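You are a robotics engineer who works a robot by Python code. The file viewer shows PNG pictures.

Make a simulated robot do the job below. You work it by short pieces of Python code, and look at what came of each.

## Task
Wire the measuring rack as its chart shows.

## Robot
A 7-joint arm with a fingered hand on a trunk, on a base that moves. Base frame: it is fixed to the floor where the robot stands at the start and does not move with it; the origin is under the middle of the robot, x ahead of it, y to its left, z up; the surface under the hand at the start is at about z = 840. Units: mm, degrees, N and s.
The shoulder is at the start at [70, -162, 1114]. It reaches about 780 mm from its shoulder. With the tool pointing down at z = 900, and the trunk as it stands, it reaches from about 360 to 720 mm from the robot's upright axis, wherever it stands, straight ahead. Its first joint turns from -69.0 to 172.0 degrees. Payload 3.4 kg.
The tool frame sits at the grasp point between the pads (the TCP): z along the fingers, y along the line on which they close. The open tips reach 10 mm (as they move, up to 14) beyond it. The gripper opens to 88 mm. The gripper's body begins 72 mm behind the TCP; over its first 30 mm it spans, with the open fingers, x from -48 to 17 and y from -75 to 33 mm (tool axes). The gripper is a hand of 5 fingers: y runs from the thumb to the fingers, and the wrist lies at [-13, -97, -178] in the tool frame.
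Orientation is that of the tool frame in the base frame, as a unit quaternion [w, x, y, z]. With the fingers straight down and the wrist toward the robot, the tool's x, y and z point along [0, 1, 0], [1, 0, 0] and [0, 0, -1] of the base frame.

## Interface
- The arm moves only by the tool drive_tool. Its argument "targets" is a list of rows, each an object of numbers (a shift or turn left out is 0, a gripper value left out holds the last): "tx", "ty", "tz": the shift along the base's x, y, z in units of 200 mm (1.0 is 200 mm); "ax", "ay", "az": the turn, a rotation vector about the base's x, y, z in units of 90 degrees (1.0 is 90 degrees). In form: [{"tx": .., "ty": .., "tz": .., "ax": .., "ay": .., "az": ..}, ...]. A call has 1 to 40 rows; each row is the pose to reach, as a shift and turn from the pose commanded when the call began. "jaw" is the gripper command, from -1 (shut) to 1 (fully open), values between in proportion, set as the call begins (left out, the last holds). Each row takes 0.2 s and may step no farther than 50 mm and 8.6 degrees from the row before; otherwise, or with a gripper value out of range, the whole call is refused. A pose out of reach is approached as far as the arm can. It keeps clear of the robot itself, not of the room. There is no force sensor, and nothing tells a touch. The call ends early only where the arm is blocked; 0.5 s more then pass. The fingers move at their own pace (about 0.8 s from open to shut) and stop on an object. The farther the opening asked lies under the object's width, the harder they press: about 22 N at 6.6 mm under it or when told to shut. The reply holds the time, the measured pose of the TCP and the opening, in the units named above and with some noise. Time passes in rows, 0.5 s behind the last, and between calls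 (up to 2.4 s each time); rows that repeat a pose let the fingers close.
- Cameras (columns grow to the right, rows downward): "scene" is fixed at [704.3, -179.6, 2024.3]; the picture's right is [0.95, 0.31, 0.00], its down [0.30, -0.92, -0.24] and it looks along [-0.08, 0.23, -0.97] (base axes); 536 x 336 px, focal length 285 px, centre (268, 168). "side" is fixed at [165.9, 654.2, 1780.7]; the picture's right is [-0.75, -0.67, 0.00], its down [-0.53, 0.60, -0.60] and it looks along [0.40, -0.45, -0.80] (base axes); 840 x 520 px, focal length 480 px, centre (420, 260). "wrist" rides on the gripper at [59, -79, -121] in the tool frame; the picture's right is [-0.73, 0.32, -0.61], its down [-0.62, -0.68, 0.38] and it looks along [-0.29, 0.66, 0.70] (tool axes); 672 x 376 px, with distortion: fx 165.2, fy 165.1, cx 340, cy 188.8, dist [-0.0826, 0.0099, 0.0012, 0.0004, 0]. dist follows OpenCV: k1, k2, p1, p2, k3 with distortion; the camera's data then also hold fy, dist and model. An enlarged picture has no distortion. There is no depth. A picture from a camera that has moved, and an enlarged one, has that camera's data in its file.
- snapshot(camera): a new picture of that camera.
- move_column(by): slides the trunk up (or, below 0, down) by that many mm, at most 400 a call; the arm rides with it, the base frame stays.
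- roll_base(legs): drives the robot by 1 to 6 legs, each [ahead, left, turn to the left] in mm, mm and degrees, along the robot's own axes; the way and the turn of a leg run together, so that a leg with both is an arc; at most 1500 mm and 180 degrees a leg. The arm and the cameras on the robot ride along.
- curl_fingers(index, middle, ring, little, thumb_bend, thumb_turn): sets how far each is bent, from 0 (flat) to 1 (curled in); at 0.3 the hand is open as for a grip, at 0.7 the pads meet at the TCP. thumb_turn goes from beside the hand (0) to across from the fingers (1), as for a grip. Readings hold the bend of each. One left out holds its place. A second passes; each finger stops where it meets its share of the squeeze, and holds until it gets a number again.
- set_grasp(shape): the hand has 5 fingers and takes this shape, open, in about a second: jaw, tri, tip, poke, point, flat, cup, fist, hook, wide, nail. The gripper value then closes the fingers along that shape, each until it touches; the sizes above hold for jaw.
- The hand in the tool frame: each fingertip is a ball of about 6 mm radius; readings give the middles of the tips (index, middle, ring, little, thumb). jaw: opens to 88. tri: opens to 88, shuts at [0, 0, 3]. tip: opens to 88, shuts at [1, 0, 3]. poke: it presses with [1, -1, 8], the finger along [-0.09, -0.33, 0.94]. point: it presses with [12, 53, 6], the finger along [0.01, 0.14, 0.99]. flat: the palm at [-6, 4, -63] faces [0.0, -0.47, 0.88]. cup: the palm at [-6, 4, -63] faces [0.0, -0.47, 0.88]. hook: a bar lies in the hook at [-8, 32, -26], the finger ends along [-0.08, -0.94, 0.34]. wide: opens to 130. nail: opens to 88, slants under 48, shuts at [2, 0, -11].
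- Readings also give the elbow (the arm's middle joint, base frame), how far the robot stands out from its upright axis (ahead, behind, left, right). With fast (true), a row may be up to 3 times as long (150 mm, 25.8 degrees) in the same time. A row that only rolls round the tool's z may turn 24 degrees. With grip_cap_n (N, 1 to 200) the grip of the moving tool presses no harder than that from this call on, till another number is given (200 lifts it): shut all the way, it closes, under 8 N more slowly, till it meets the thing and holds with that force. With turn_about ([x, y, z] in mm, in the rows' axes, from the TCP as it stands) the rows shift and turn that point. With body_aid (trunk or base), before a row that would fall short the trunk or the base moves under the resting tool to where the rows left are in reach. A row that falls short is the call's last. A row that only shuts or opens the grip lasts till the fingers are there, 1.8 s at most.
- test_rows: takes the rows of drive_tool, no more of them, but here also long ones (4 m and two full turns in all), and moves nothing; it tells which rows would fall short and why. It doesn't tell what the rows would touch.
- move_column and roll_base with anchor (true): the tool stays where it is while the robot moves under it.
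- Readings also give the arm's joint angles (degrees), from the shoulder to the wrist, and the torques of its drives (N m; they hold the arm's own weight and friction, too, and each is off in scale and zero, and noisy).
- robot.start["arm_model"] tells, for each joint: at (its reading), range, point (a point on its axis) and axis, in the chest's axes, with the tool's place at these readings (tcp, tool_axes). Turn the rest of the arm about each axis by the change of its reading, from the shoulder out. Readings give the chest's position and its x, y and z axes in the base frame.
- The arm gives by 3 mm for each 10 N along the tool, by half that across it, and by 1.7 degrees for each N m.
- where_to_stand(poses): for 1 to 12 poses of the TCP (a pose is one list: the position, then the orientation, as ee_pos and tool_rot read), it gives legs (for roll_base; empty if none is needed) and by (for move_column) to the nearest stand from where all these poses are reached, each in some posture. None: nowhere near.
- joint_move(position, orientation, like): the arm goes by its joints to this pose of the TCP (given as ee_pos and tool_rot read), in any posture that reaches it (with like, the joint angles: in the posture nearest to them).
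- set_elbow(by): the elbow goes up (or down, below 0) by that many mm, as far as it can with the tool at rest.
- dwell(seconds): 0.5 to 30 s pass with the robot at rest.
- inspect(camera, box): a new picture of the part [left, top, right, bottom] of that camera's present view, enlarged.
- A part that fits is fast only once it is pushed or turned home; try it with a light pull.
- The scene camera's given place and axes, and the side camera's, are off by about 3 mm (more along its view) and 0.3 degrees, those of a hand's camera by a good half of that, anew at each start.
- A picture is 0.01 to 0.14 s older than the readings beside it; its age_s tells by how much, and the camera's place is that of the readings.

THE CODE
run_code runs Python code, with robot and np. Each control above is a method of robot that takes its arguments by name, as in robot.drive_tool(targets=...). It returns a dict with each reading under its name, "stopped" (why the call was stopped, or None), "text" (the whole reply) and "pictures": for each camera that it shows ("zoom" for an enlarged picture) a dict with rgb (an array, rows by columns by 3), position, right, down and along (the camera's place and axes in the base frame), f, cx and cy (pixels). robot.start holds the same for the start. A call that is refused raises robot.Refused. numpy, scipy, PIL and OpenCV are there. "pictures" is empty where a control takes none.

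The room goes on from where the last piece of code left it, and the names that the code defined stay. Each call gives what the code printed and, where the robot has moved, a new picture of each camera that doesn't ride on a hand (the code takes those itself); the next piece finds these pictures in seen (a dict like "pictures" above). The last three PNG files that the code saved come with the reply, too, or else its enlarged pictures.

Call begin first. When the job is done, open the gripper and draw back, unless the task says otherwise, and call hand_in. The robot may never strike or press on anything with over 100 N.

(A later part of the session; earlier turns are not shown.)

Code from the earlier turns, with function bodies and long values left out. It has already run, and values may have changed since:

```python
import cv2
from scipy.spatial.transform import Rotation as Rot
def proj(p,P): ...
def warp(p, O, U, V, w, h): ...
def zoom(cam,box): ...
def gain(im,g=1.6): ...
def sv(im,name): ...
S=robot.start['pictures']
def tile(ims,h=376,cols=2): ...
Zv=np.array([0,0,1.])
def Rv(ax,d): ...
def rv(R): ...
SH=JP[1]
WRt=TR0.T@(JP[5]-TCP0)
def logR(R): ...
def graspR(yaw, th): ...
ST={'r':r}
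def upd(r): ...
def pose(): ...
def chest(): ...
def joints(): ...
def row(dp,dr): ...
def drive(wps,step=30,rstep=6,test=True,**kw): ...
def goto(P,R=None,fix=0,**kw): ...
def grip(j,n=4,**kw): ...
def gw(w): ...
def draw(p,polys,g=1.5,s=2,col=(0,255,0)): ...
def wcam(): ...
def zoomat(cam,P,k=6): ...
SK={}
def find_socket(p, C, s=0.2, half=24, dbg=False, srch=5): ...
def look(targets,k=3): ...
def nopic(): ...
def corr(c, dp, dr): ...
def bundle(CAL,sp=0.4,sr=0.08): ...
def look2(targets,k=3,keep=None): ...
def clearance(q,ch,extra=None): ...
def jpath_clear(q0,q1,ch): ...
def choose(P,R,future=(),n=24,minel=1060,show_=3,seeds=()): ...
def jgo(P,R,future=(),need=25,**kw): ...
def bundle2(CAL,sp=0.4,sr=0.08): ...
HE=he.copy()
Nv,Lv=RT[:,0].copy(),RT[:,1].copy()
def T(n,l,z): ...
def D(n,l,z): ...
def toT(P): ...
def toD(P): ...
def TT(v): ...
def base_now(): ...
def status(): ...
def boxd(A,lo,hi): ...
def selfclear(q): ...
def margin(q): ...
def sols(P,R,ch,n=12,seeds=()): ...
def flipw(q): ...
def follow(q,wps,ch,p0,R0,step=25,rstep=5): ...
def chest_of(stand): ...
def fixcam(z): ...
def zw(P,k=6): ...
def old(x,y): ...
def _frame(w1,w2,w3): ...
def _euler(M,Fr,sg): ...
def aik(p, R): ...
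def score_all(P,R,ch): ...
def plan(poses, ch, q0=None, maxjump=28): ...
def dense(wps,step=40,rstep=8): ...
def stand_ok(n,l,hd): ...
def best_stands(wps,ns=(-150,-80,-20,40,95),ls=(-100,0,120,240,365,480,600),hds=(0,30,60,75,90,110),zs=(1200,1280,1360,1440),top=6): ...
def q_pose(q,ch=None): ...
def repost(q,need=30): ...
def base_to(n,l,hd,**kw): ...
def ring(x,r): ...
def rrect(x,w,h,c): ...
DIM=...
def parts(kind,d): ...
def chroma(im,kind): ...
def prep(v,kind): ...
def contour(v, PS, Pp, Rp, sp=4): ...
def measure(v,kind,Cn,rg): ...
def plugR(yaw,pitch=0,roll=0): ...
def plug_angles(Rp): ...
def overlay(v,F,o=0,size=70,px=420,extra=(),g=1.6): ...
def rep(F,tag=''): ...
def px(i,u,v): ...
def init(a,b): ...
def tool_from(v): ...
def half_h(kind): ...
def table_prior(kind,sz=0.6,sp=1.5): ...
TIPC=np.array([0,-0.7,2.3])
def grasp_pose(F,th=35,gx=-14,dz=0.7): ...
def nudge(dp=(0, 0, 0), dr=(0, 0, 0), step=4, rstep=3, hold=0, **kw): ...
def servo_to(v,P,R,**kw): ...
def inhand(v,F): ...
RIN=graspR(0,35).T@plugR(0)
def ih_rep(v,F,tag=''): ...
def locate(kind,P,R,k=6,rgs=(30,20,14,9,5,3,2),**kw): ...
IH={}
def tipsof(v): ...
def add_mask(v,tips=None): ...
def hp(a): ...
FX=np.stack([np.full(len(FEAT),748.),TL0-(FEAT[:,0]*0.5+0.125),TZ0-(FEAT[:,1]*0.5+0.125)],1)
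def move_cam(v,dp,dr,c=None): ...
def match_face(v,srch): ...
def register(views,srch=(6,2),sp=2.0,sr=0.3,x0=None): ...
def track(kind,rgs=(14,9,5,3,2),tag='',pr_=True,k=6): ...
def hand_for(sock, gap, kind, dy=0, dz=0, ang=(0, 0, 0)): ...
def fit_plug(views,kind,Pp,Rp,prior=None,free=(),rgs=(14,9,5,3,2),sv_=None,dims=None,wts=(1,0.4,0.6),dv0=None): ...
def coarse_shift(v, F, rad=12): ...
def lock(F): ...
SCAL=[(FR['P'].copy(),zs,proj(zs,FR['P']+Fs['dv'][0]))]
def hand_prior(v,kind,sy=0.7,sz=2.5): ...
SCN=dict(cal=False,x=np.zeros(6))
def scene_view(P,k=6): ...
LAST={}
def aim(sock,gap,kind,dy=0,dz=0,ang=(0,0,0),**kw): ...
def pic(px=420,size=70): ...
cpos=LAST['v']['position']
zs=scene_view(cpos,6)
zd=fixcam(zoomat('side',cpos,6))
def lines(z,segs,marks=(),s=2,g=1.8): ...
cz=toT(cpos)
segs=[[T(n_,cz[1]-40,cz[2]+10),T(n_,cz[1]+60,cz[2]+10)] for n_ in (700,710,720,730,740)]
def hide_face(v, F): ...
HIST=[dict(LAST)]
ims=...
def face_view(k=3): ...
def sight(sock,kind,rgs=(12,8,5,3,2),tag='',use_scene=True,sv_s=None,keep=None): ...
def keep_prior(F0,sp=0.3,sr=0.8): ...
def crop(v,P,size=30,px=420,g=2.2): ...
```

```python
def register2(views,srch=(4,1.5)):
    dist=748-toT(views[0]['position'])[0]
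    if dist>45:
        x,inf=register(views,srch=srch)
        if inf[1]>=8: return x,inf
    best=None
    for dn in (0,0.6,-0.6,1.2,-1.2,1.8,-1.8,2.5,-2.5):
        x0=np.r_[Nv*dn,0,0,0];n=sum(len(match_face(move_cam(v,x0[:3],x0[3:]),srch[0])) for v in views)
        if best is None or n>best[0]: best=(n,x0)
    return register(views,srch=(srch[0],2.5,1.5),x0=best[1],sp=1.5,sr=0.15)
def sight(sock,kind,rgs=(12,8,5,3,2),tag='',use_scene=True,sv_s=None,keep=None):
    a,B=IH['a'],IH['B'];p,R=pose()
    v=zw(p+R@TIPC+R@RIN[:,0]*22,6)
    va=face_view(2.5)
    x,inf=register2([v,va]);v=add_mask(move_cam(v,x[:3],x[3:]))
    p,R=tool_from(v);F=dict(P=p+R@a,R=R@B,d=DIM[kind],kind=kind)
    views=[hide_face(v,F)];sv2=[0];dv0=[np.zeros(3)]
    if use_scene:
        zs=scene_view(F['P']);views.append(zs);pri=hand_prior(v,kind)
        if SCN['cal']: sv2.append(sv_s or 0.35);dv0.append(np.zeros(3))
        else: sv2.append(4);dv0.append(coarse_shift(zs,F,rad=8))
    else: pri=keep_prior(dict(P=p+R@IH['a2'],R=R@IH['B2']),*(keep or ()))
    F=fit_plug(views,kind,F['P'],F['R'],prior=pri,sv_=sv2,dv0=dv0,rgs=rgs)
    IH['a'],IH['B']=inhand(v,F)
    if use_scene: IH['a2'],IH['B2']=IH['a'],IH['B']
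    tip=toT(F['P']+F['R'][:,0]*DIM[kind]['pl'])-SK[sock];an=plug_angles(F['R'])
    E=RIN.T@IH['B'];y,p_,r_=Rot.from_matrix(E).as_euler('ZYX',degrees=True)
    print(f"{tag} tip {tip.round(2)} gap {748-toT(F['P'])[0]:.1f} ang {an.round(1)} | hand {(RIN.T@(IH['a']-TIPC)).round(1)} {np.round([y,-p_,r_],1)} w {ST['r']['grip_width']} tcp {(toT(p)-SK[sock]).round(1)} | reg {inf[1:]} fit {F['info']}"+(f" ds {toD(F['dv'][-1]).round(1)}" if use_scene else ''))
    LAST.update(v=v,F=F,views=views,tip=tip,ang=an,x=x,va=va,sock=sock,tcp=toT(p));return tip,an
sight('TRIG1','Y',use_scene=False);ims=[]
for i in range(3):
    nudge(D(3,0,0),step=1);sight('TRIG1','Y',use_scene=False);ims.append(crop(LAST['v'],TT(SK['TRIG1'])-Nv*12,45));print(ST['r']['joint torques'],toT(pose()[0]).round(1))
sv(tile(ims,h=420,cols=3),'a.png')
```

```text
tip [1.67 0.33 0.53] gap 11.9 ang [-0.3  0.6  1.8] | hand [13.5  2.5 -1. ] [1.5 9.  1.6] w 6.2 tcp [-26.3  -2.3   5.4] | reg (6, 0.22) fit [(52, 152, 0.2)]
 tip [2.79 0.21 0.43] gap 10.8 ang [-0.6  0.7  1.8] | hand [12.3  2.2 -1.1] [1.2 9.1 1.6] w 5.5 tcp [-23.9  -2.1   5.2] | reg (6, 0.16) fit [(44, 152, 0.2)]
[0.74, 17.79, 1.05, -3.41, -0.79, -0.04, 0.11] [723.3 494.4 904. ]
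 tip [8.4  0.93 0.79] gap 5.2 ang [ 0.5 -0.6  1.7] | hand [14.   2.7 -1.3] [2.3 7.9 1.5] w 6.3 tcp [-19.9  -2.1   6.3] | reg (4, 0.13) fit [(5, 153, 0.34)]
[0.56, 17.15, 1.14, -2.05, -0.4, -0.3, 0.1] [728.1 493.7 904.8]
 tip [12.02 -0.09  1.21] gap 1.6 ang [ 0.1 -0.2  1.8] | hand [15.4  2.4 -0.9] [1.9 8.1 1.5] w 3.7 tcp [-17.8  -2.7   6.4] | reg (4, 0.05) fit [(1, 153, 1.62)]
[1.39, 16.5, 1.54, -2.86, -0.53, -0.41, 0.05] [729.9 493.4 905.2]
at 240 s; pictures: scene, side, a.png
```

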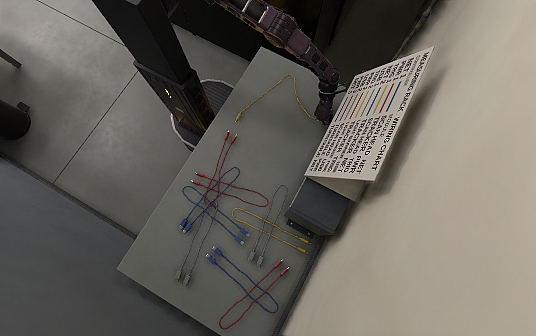

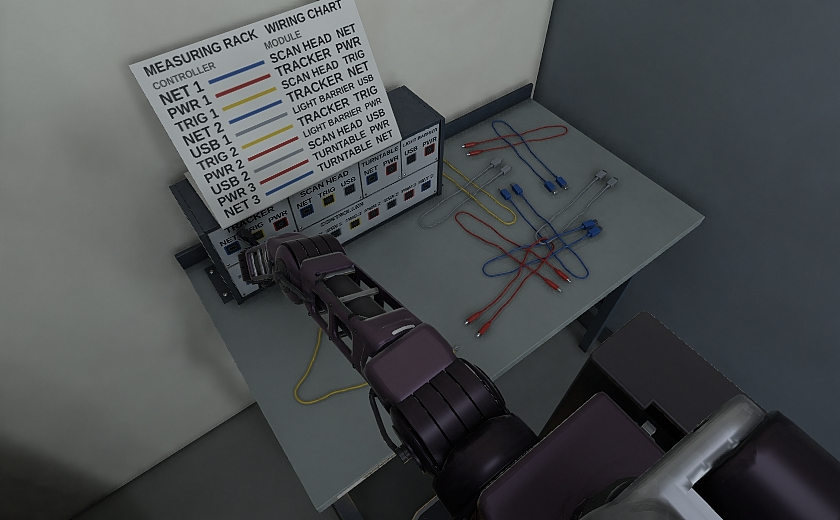

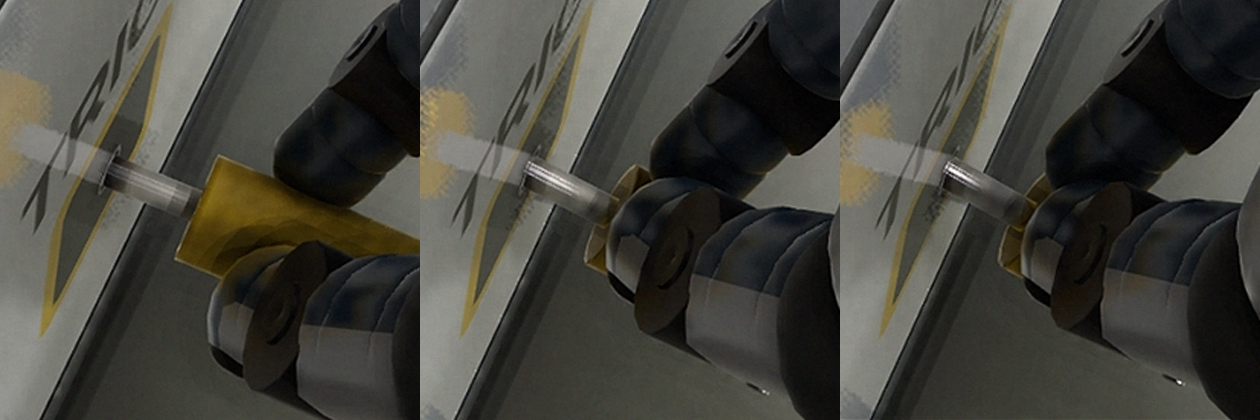

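```python
ims=[]
nudge(D(-25,0,0),step=4);status();p,R=pose();ims.append(gain(zw(p,4)['rgb'],2))
nudge(D(-130,0,0),step=10);status();p,R=pose();ims.append(gain(zw(p,4)['rgb'],2));ims.append(gain(scene_view(p)['rgb']))
sv(tile(ims,h=336,cols=2),'a.png')
```

```text
t 241.8 tcp [706.4 494.  904.1] grip 0.1 q [-9, 86, -68, 54, -91, 49, -8] base [-18. 481.  90.] chest 1310 elbow [ 453.  551. 1260.]
t 244.9 tcp [575.4 494.2 905.2] grip 0.1 q [-12, 97, -70, 96, -114, 51, 36] base [-18. 481.  90.] chest 1310 elbow [ 457.  560. 1318.]
at 245 s; pictures: scene, side, a.png
```

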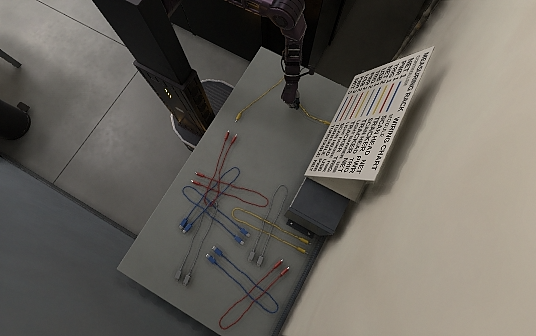

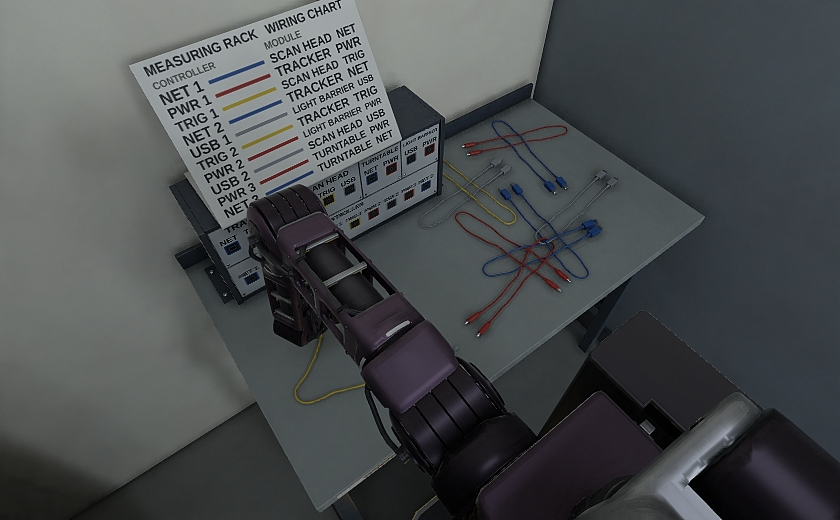

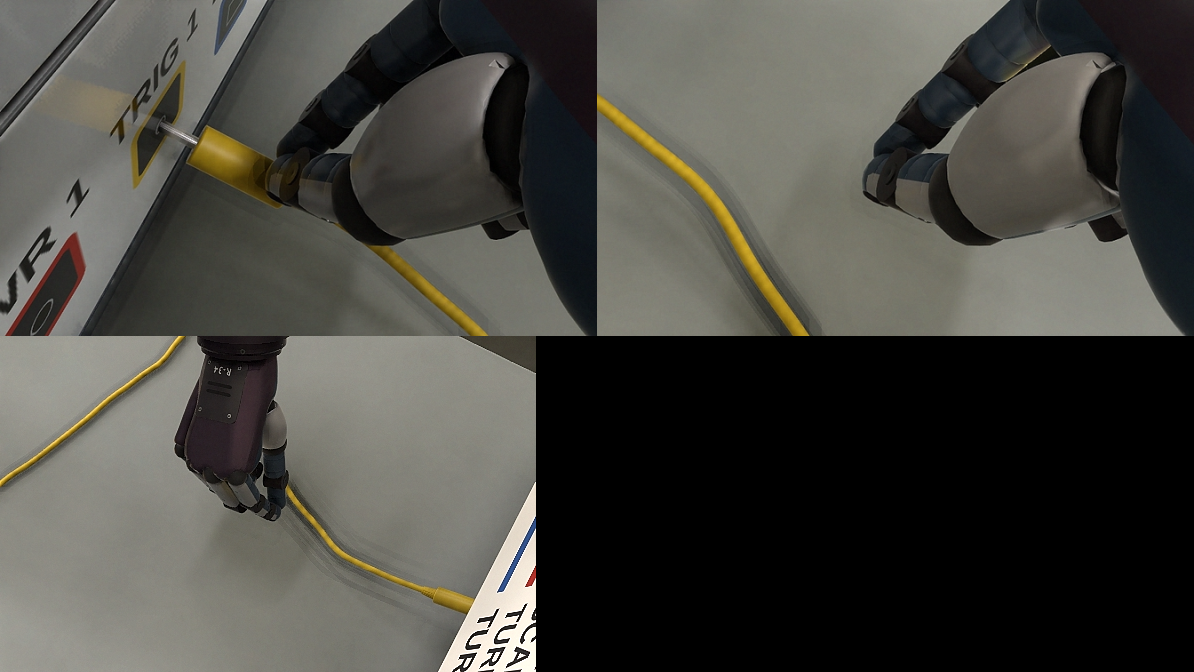

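```python
grip(gw(26),grip_cap_n=200)
goto(T(660,500,915),graspR(10,45));
C=TT(SK['TRIG1'])
v=zw(C-Nv*25,6);va=face_view();x,inf=register2([v,va]);v=move_cam(v,x[:3],x[3:]);print(inf,toD(x[:3]).round(2))
Rp=plugR(0,22);P0=C+Nv*2-Rp[:,0]*13.6
F=fit_plug([hide_face(add_mask(v),dict(P=P0,R=Rp,d=DIM['Y'],kind='Y'))],'Y',P0,Rp,prior=lambda P,R:toD(P+R[:,0]*12-C)[1:]/0.5,rgs=(25,16,9,5,3,2));rep(F);print(toD(F['P']+F['R'][:,0]*13.6-C))
FH=F
sv(tile([overlay(v,F),gain(v['rgb'])],h=420),'a.png')
```

```text
(88, 87, 0.11) [-0.42  0.38  0.59]
 [736.06 496.64 896.99] [ 0.9 12.6  0.1] [(124, 146, 0.14)]
[1.32651873 0.33898617 0.71793783]
at 248 s; pictures: scene, side, a.png
```

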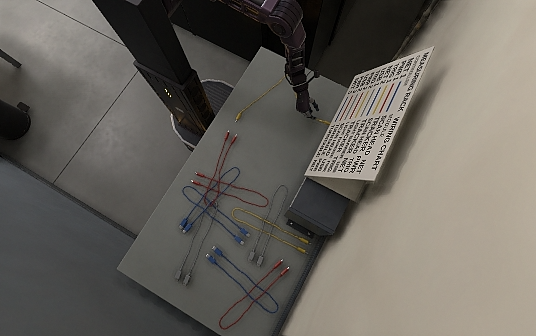

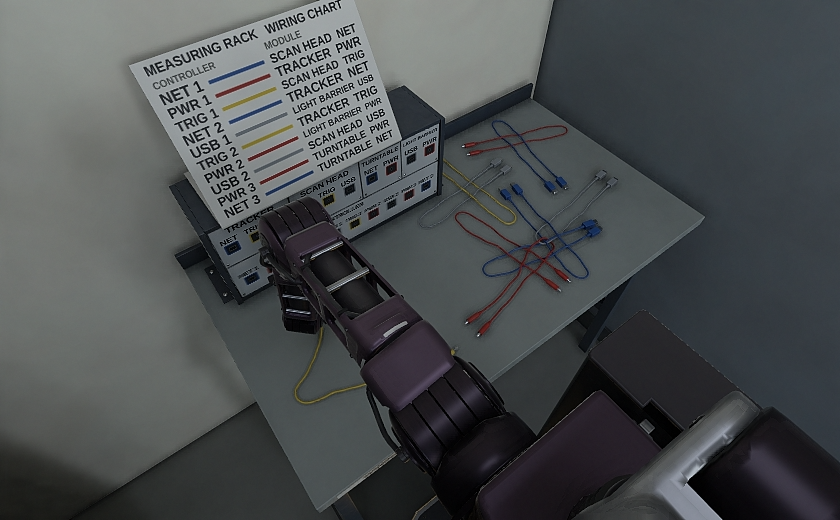

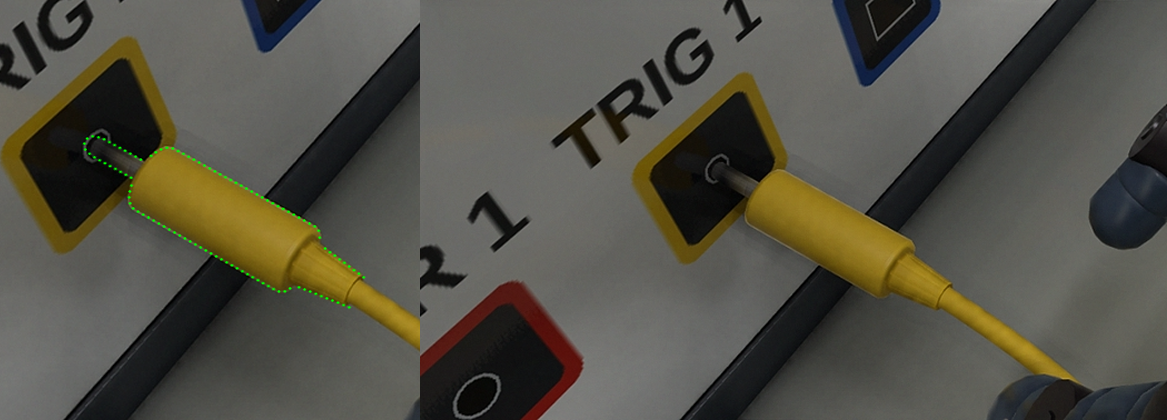

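```python
cs=fixcam(S['side'])['position'];ch=chest();best=[]
for n in (400,480,560):
  for l in (300,400,500,600,700):
    for z in (1050,1150,1250):
        P=T(n,l,z);x=cs-P;dist=np.linalg.norm(x);x/=dist;uv=proj(fixcam(S['side']),P)
        if not(70<uv[0]<770 and 50<uv[1]<470): continue
        for roll in range(0,360,30):
            y=np.cross(Zv,x);y/=np.linalg.norm(y);y=Rv(x,roll)@y;R=np.array([x,y,np.cross(x,y)]).T
            o=score_all(P,R,ch)
            if o is None: continue
            q,m,E=o;k=np.unravel_index(m.argmax(),m.shape)
            if m[k]>12:
                A=np.vstack([np.linspace(TT(E[k[1]]),P+R@WRt,5),np.linspace(ch[1]@SH+ch[0],TT(E[k[1]]),5)]);occ=np.linalg.norm(np.cross(A-P,x),axis=1).min()
                if occ>90: best.append((dist,n,l,z,roll,m[k],q[k],R,jpath_clear(joints(),q[k],ch)))
best.sort(key=lambda b:np.abs(b[6]-joints()).max())
for b in best[:12]: print(round(b[0]),b[1:5],round(b[5]),b[6].round(),round(b[8]))
print(joints());nopic()
```

```text
803 (400, 700, 1050, 120) 14 [-52.  14.  51. 106. -28.  44. 134.] -92
885 (560, 700, 1050, 120) 19 [-47.  40.  50.  64. -10.  61. 119.] -60
841 (480, 700, 1050, 150) 13 [ 116.  129. -134.   74.  -13.   68.  128.] 46
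885 (560, 700, 1050, 90) 33 [-32.  19.  58.  78.  -7.  46. 107.] -83
841 (480, 700, 1050, 120) 25 [-40.  20.  62.  88. -38.  56. 140.] -81
806 (560, 700, 1150, 90) 30 [-36.  19.  68.  96. -17.  34. 121.] -77
887 (560, 600, 1050, 120) 17 [-49.  24.  68.  70. -23.  63. 127.] -76
757 (480, 700, 1150, 150) 18 [  83.  127. -112.   88.    5.   63.  122.] 64
678 (480, 700, 1250, 90) 18 [-47.  14.  73. 127. -27.  14. 141.] -79
900 (560, 500, 1050, 120) 13 [-52.  16.  77.  66. -23.  68. 126.] -82
757 (480, 700, 1150, 90) 14 [-52.  13.  55. 115.  21.  25.  89.] -82
887 (560, 600, 1050, 90) 17 [-49.  16.  53.  82.  23.  50.  87.] -86
[ -14.1   91.7  -71.5   86.3 -137.7   54.2   50.2]
at 248 s; pictures: none.png
```

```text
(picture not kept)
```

```python
def regrasp_pose(F,th=35,gx=-14,dz=0):
    Rp=plugR(*plug_angles(F['R'])[:2],0 if F['kind'] in 'YR' else plug_angles(F['R'])[2]);R=Rp@(graspR(0,th).T@plugR(0)).T
    return F['P']+Rp[:,0]*gx+Rp[:,2]*dz-R@TIPC,R
def see_in_socket(sock,kind,F,rgs=(12,8,5,3,2),scene=False):
    C=TT(SK[sock]);v=zw(F['P']-F['R'][:,0]*6,6);va=face_view(2.5);x,inf=register2([v,va]);v=add_mask(move_cam(v,x[:3],x[3:]))
    def pri(P,R):
        t=((C-P)@Nv)/(R[:,0]@Nv);return np.r_[toD(P+R[:,0]*t-C)[1:]/0.4,np.degrees(logR(R@F['R'].T))/2]
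    G=fit_plug([hide_face(v,F)],kind,F['P'],F['R'],prior=pri,rgs=rgs)
    print(f"{sock}: gap {748-toT(G['P'])[0]:.2f} ang {plug_angles(G['R']).round(1)} reg {inf[1:]} fit {G['info']}")
    LAST.update(v=v,F=G,views=[v],sock=sock,x=x,va=va);return v,G
G,GR=regrasp_pose(FH,th=36,dz=-0.5)
grip(gw(28));goto(G+Zv*22-Nv*8,GR)
v,F=see_in_socket('TRIG1','Y',FH);G,GR=regrasp_pose(F,th=36,dz=-0.5);servo_to(v,G,GR)
v,F=see_in_socket('TRIG1','Y',F);ih_rep(v,F,'open');ims=[overlay(v,F,extra=tipsof(v))]
G,GR=regrasp_pose(F,th=36,dz=-0.5);servo_to(v,G,GR)
r=grip(-1,n=8,grip_cap_n=6);print(r['fingertips'][0],r['fingertips'][4],r['grip_width'])
v,F=see_in_socket('TRIG1','Y',F);ih_rep(v,F,'6N');ims.append(overlay(v,F,extra=tipsof(v)))
r=grip(-1,n=6,grip_cap_n=14);print(r['fingertips'][0],r['fingertips'][4],r['grip_width'])
v,F=see_in_socket('TRIG1','Y',F);ih_rep(v,F,'14N');ims.append(overlay(v,F,extra=tipsof(v)))
sv(tile(ims,h=420,cols=3),'a.png')
```

```text
TRIG1: gap 11.36 ang [ 1.3 13.2 -0.1] reg (53, 0.11) fit [(63, 153, 0.12)]
TRIG1: gap 11.53 ang [ 0.6 12.4  0.1] reg (41, 0.12) fit [(99, 152, 0.11)]
open front (fwd,left,up) from tips [13.17 -0.07  0.64] yaw,pitch,roll [-0.5 -1.9  0.1] [(99, 152, 0.11)]
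[0.9, 8.9, 3.0] [-0.7, -12.1, 1.8] 10.2
TRIG1: gap 11.69 ang [ 0.5 13.6  0.1] reg (39, 0.13) fit [(52, 151, 0.2)]
6N front (fwd,left,up) from tips [13.68  0.32 -0.03] yaw,pitch,roll [-0.   0.3 -0.2] [(52, 151, 0.2)]
[1.4, 7.7, 2.7] [-0.2, -9.9, 2.1] 8.2
TRIG1: gap 11.68 ang [ 1.4 14.1 -0.1] reg (40, 0.16) fit [(50, 151, 0.27)]
14N front (fwd,left,up) from tips [13.71 -0.11 -0.09] yaw,pitch,roll [ 0.9  0.8 -0.1] [(50, 151, 0.27)]
at 256 s; pictures: scene, side, a.png
```

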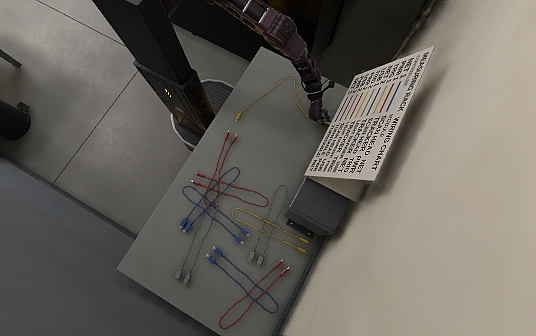

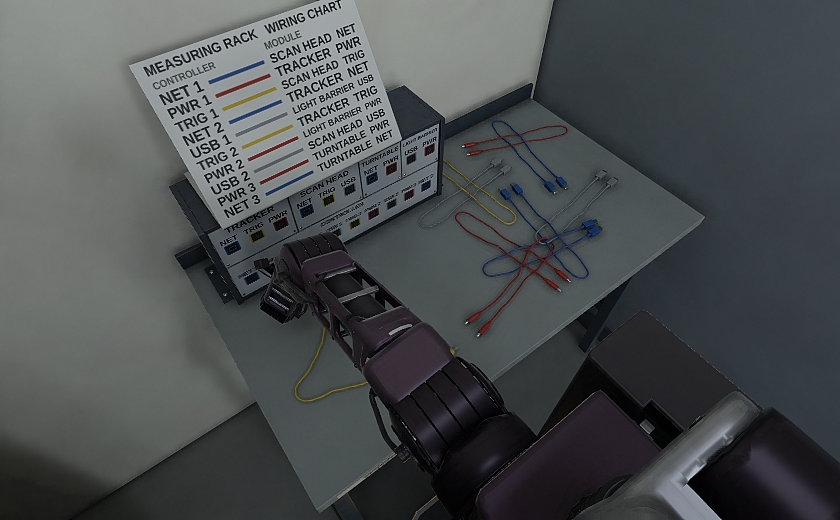

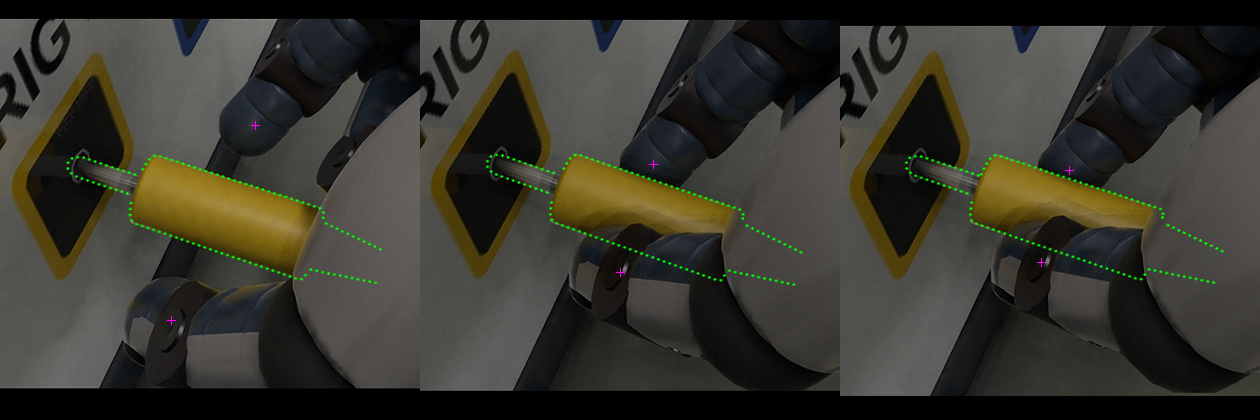

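```python
IH['a'],IH['B']=inhand(v,F);IH['a2'],IH['B2']=IH['a'],IH['B']
def turn_about(v,C,Q,shift=(0,0,0),rstep=2):
    p,R=tool_from(v);w=rv(Q);n=int(max(1,np.ceil(np.linalg.norm(w)/rstep)));rows=[]
    for i in range(1,n+1):
        q=Rot.from_rotvec(np.radians(w)*i/n).as_matrix();rows.append(row(C+q@(p-C)-p+np.array(shift)*i/n,w*i/n))
    return upd(robot.drive_tool(targets=rows))
an=plug_angles(F['R'])
turn_about(v,TT(SK['TRIG1'])+Nv*1,plugR(0)@plugR(an[0],an[1]).T)
sight('TRIG1','Y',use_scene=False);ims=[crop(LAST['v'],TT(SK['TRIG1'])-Nv*12,45)]
aim('TRIG1',-2,'Y');sight('TRIG1','Y',use_scene=False);print(ST['r']['joint torques'])
for i in range(2):
    nudge(D(2,0,0),step=1);sight('TRIG1','Y',use_scene=False);ims.append(crop(LAST['v'],TT(SK['TRIG1'])-Nv*12,45));print(ST['r']['joint torques'],toT(pose()[0]).round(1))
sv(tile(ims,h=420,cols=3),'a.png')
```

```text
tip [1.52 0.2  0.65] gap 12.1 ang [-0.7  1.1  0.2] | hand [13.9 -0.3  0.3] [ 0.3  1.6 -0. ] w 8.3 tcp [-27.2   0.2   2.1] | reg (17, 0.19) fit [(48, 151, 0.27)]
 tip [ 1.75 -0.05  0.  ] gap 11.8 ang [ 0.9 -0.4 -0.1] | hand [13.6  0.   0.1] [ 1.   1.3 -0. ] w 8.1 tcp [-26.8  -0.9   2.3] | reg (17, 0.2) fit [(49, 151, 0.3)]
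[0.55, 16.34, 1.19, -2.49, -0.37, 0.49, 0.04]
 tip [2.77 0.09 0.22] gap 10.8 ang [ 0.7 -0.4 -0.2] | hand [13.3 -0.   0.1] [ 0.9  1.3 -0. ] w 8.1 tcp [-25.4  -0.7   2.5] | reg (16, 0.22) fit [(44, 151, 0.24)]
[0.75, 16.79, 1.09, -2.98, -0.63, 0.34, 0.07] [721.8 495.4 902.6]
 tip [3.79 0.17 0.39] gap 9.8 ang [ 1.3 -0.8 -0.3] | hand [12.9  0.1  0. ] [ 1.5  1.  -0.1] w 8.1 tcp [-24.   -0.9   2.8] | reg (10, 0.17) fit [(43, 151, 0.29)]
[1.07, 17.8, 1.17, -3.52, -0.78, 0.23, 0.12] [723.4 495.8 901. ]
at 261 s; pictures: scene, side, a.png
```

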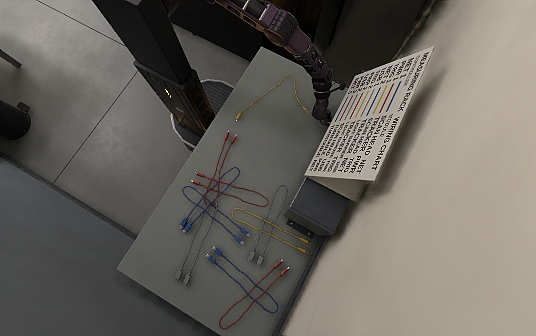

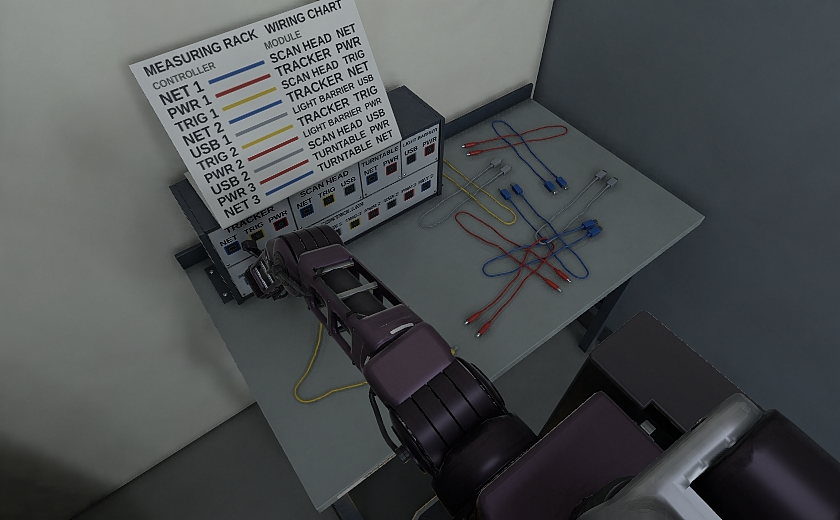

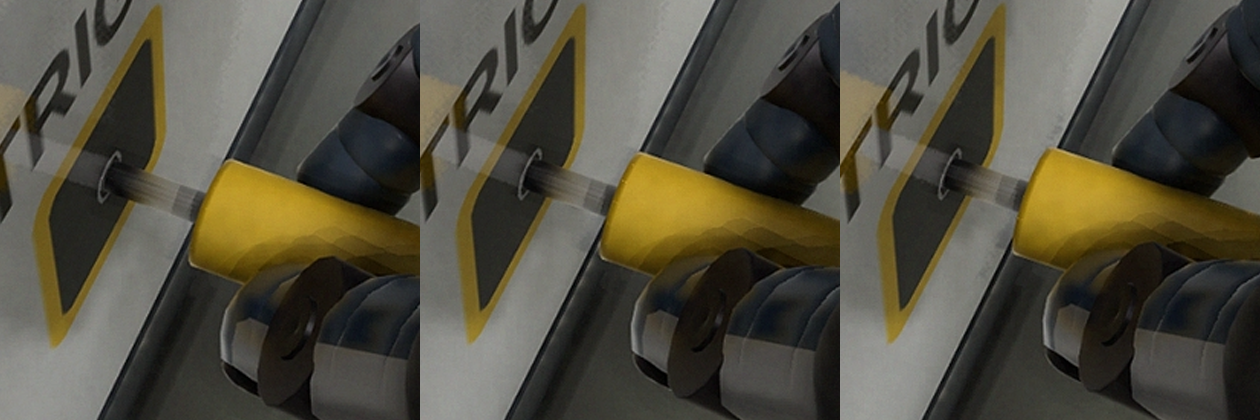

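```python
ims=[]
for i in range(9):
    nudge(D(2,0,0),step=1);sight('TRIG1','Y',use_scene=False);ims.append(crop(LAST['v'],TT(SK['TRIG1'])-Nv*12,45));print('    ',ST['r']['joint torques'])
    h=RIN.T@(IH['a']-TIPC)
    if LAST['F']['info'][0][0]<20 or h[0]<9.5 or abs(h[2])>1.5 or LAST['tip'][0]>13.3: break
sv(tile(ims[-3:],h=420,cols=3),'a.png')
```

```text
tip [ 4.32 -0.47 -0.65] gap 9.3 ang [ 0.6 -0.4 -0.3] | hand [12.5 -0.   0.1] [ 0.9  1.4 -0.1] w 8.1 tcp [-23.   -1.2   1.7] | reg (13, 0.2) fit [(39, 151, 0.29)]
     [-0.28, 19.07, 1.08, -3.92, -0.91, -0.04, 0.14]
 tip [ 6.7  -0.2  -0.26] gap 6.9 ang [ 1.1 -0.7 -0.3] | hand [12.7  0.1  0. ] [ 1.3  1.1 -0.1] w 8.3 tcp [-20.8  -1.2   2.2] | reg (13, 0.27) fit [(32, 151, 0.35)]
     [0.33, 18.14, 1.22, -3.77, -0.9, 0.17, 0.15]
 tip [ 7.7  -0.12 -0.15] gap 5.9 ang [ 1.2 -0.8 -0.2] | hand [12.1  0.1  0. ] [ 1.5  1.  -0.1] w 8.3 tcp [-19.2  -1.1   2.4] | reg (8, 0.27) fit [(31, 151, 0.34)]
     [0.03, 18.89, 0.93, -4.49, -1.19, -0.1, 0.17]
 tip [ 8.33 -0.2  -0.19] gap 5.3 ang [ 1.  -0.9 -0.2] | hand [11.6  0.   0. ] [ 1.3  1.1 -0.1] w 8.3 tcp [-18.2  -1.1   2.3] | reg (8, 0.35) fit [(31, 151, 0.31)]
     [0.92, 19.97, 1.34, -5.1, -1.45, -0.28, 0.19]
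 tip [ 8.71 -0.18 -0.07] gap 4.9 ang [ 0.8 -0.9 -0.2] | hand [11.4 -0.   0. ] [ 1.3  1.1 -0.1] w 8.3 tcp [-17.5  -0.9   2.4] | reg (7, 0.33) fit [(30, 151, 0.22)]
     [0.95, 20.49, 1.46, -5.6, -1.62, -0.46, 0.2]
 tip [ 9.36 -0.03 -0.11] gap 4.2 ang [ 0.5 -0.8 -0.4] | hand [11.  -0.1  0. ] [ 0.9  1.2 -0.1] w 8.3 tcp [-16.5  -0.6   2.4] | reg (5, 0.18) fit [(25, 151, 0.2)]
     [0.68, 21.81, 1.15, -6.17, -1.97, -0.59, 0.25]
 tip [13.01 -0.31 -0.5 ] gap 0.6 ang [ 0.3 -1.1 -0.2] | hand [11.1 -0.1 -0.1] [ 0.7  1.  -0.1] w 8.3 tcp [-12.9  -0.8   2.2] | reg (3, 0.17) fit [(16, 151, 0.06)]
     [0.44, 20.85, 0.97, -5.44, -1.72, -0.46, 0.21]
at 266 s; pictures: scene, side, a.png
```

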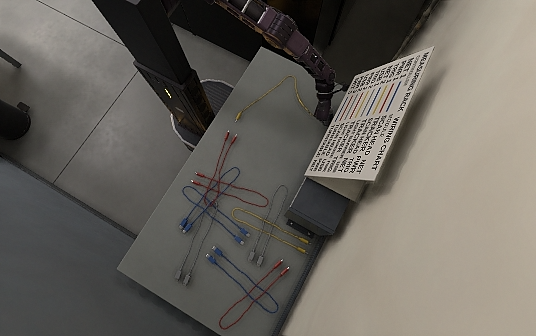

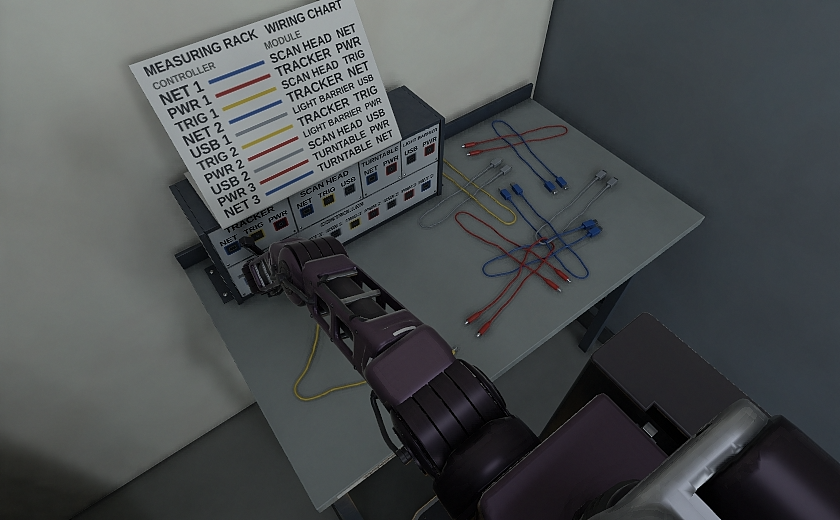

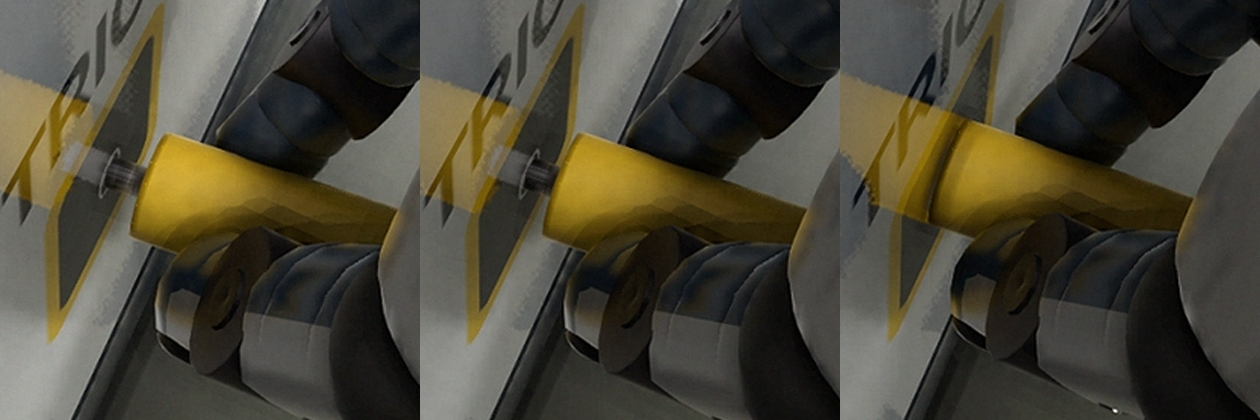

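```python
nudge(D(1,0,0),step=1);print(ST['r']['joint torques'])
nudge(D(-8,0,0),step=2);sight('TRIG1','Y',use_scene=False,tag='eased');print(ST['r']['joint torques'])
nudge(D(-3,0,0),step=1);sight('TRIG1','Y',use_scene=False,tag='pull');print(ST['r']['joint torques'])
nudge(D(2,0,0),step=1)
grip(gw(28),n=4);nudge(D(-10,0,28),step=8);nudge(D(-45,0,0),step=15)
def seated(sock,kind):
    F=dict(P=TT(SK[sock]-[0.5,0,0]),R=plugR(0),d=DIM[kind],kind=kind);return see_in_socket(sock,kind,F)
v,F=seated('TRIG1','Y')
zs=scene_view(F['P']);o=coarse_shift(zs,F,rad=8)
Fs=fit_plug([zs],'Y',F['P'],F['R'],prior=lock(F),sv_=3,dv0=[o],rgs=(7,5,3));print('scene offset',toD(Fs['dv'][0]).round(2),Fs['info'])
sv(tile([overlay(v,F),overlay(zs,Fs,Fs['dv'][0])],h=420),'a.png')
```

```text
[-0.37, 21.99, 0.6, -6.6, -1.98, -0.4, 0.28]
eased tip [13.19 -0.27 -0.22] gap 0.4 ang [ 1.  -1.2 -0.2] | hand [14.  -0.5  0.3] [ 1.3  0.7 -0.1] w 7.8 tcp [-15.7  -0.6   2.2] | reg (4, 0.23) fit [(17, 151, 0.12)]
[-0.77, 18.47, 0.47, -3.04, -0.82, 0.42, 0.15]
pull tip [13.32 -0.16  0.11] gap 0.3 ang [ 0.  -0.3 -0.3] | hand [14.7 -0.7  0.4] [ 0.1  1.4 -0.1] w 7.8 tcp [-16.3  -0.1   2.2] | reg (4, 0.43) fit [(20, 151, 0.15)]
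[-1.09, 16.04, 0.45, -1.57, -0.17, 0.94, 0.14]
TRIG1: gap 0.45 ang [-0.3 -0.8  0.2] reg (53, 0.11) fit [(112, 153, 0.14)]
scene offset [ 2.17  2.11 -0.02] [(51, 104, 0.31)]
at 273 s; pictures: scene, side, a.png
```

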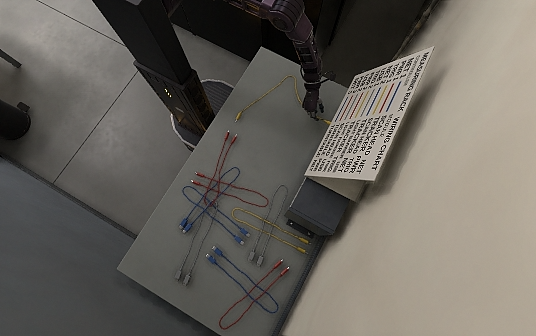

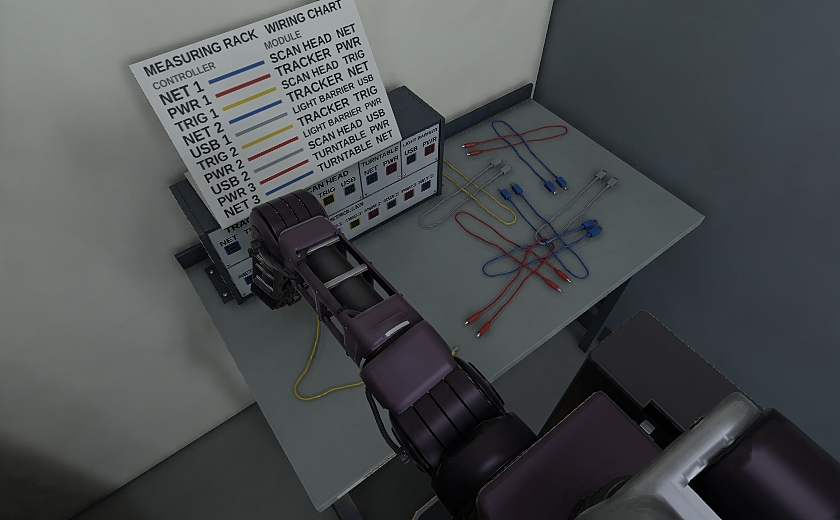

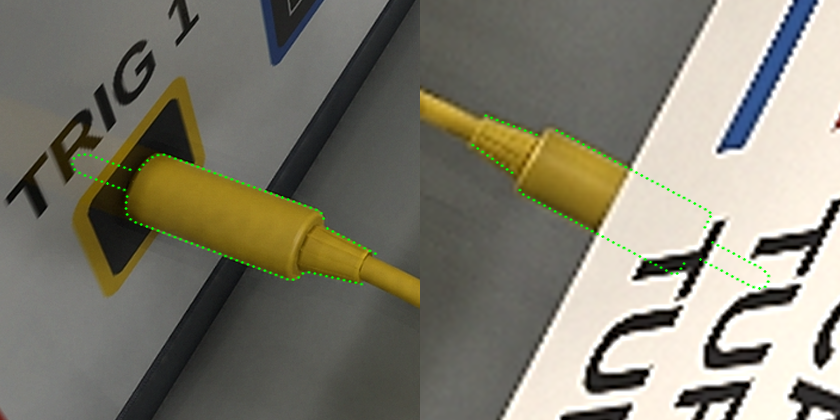

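```python
SCAL.append((F['P']-F['R'][:,0]*22,zs,proj(zs,F['P']-F['R'][:,0]*22+Fs['dv'][0])))
DONE={'TRIG1':'Y1'}
zd=zoomat('side',T(450,20,843),6);zs=zoomat('scene',T(450,20,843),6)
sv(cv2.resize(gain(zd['rgb'],1.8),None,fx=1.5,fy=1.5,interpolation=cv2.INTER_CUBIC),'a.png')
sv(tile([gain(zoomat('side',T(760,-230,843),6)['rgb'],1.8),gain(zoomat('side',T(690,0,843),6)['rgb'],1.8)],h=420),'b.png')
```

```text
at 273 s; pictures: a.png, b.png
```

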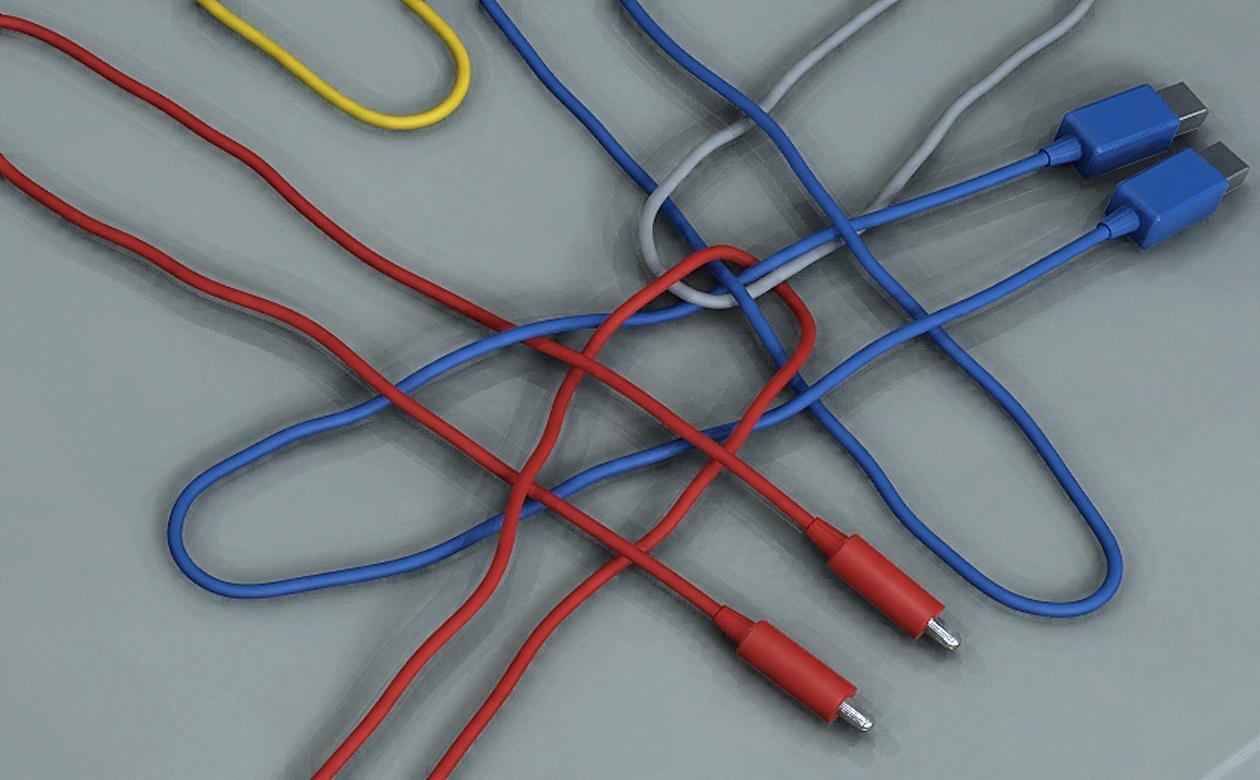

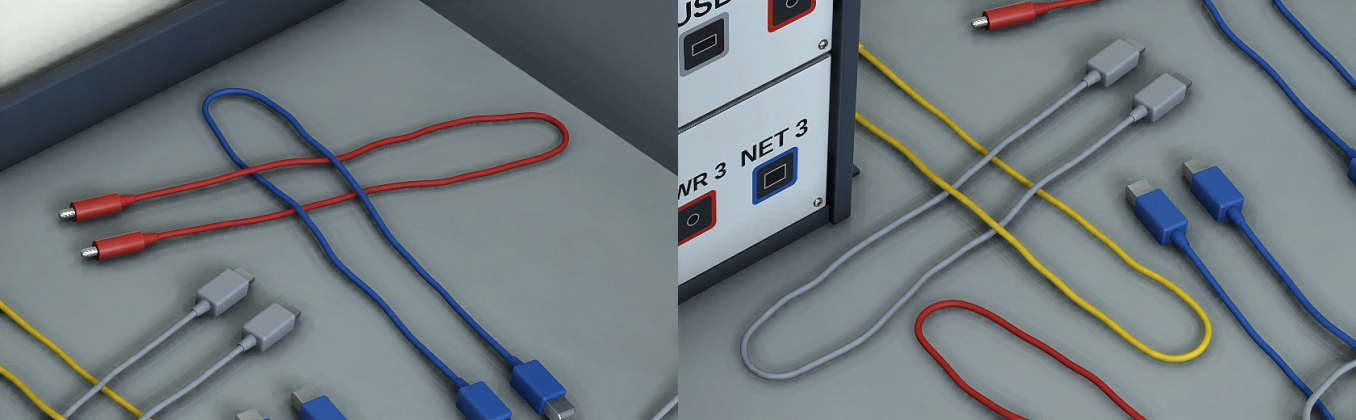

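```python
p,R=pose()
drive([(p+D(-60,0,60),R),(T(500,300,980),graspR(-60,25)),(T(450,170,940),graspR(-90,20))],step=25);status()
vs=[zw(T(*a,843),3.5) for a in [(450,20),(420,80),(480,-20),(400,-20)]]
ims=[warp(v_,T(560,170,846),-Lv*0.25,-Nv*0.25,1160,880) for v_ in vs]
im=ims[0].copy()
for b in ims[1:]:
    m=im.sum(2)==0;im[m]=b[m]
sv(gain(im,1.7),'a.png')
```

```text
t 278.1 tcp [448.7 171.8 940.1] grip 28.2 q [-33, 67, -133, 51, 54, 73, -46] base [-18. 481.  90.] chest 1308 elbow [ 423.  459. 1202.]
at 278 s; pictures: scene, side, a.png
```

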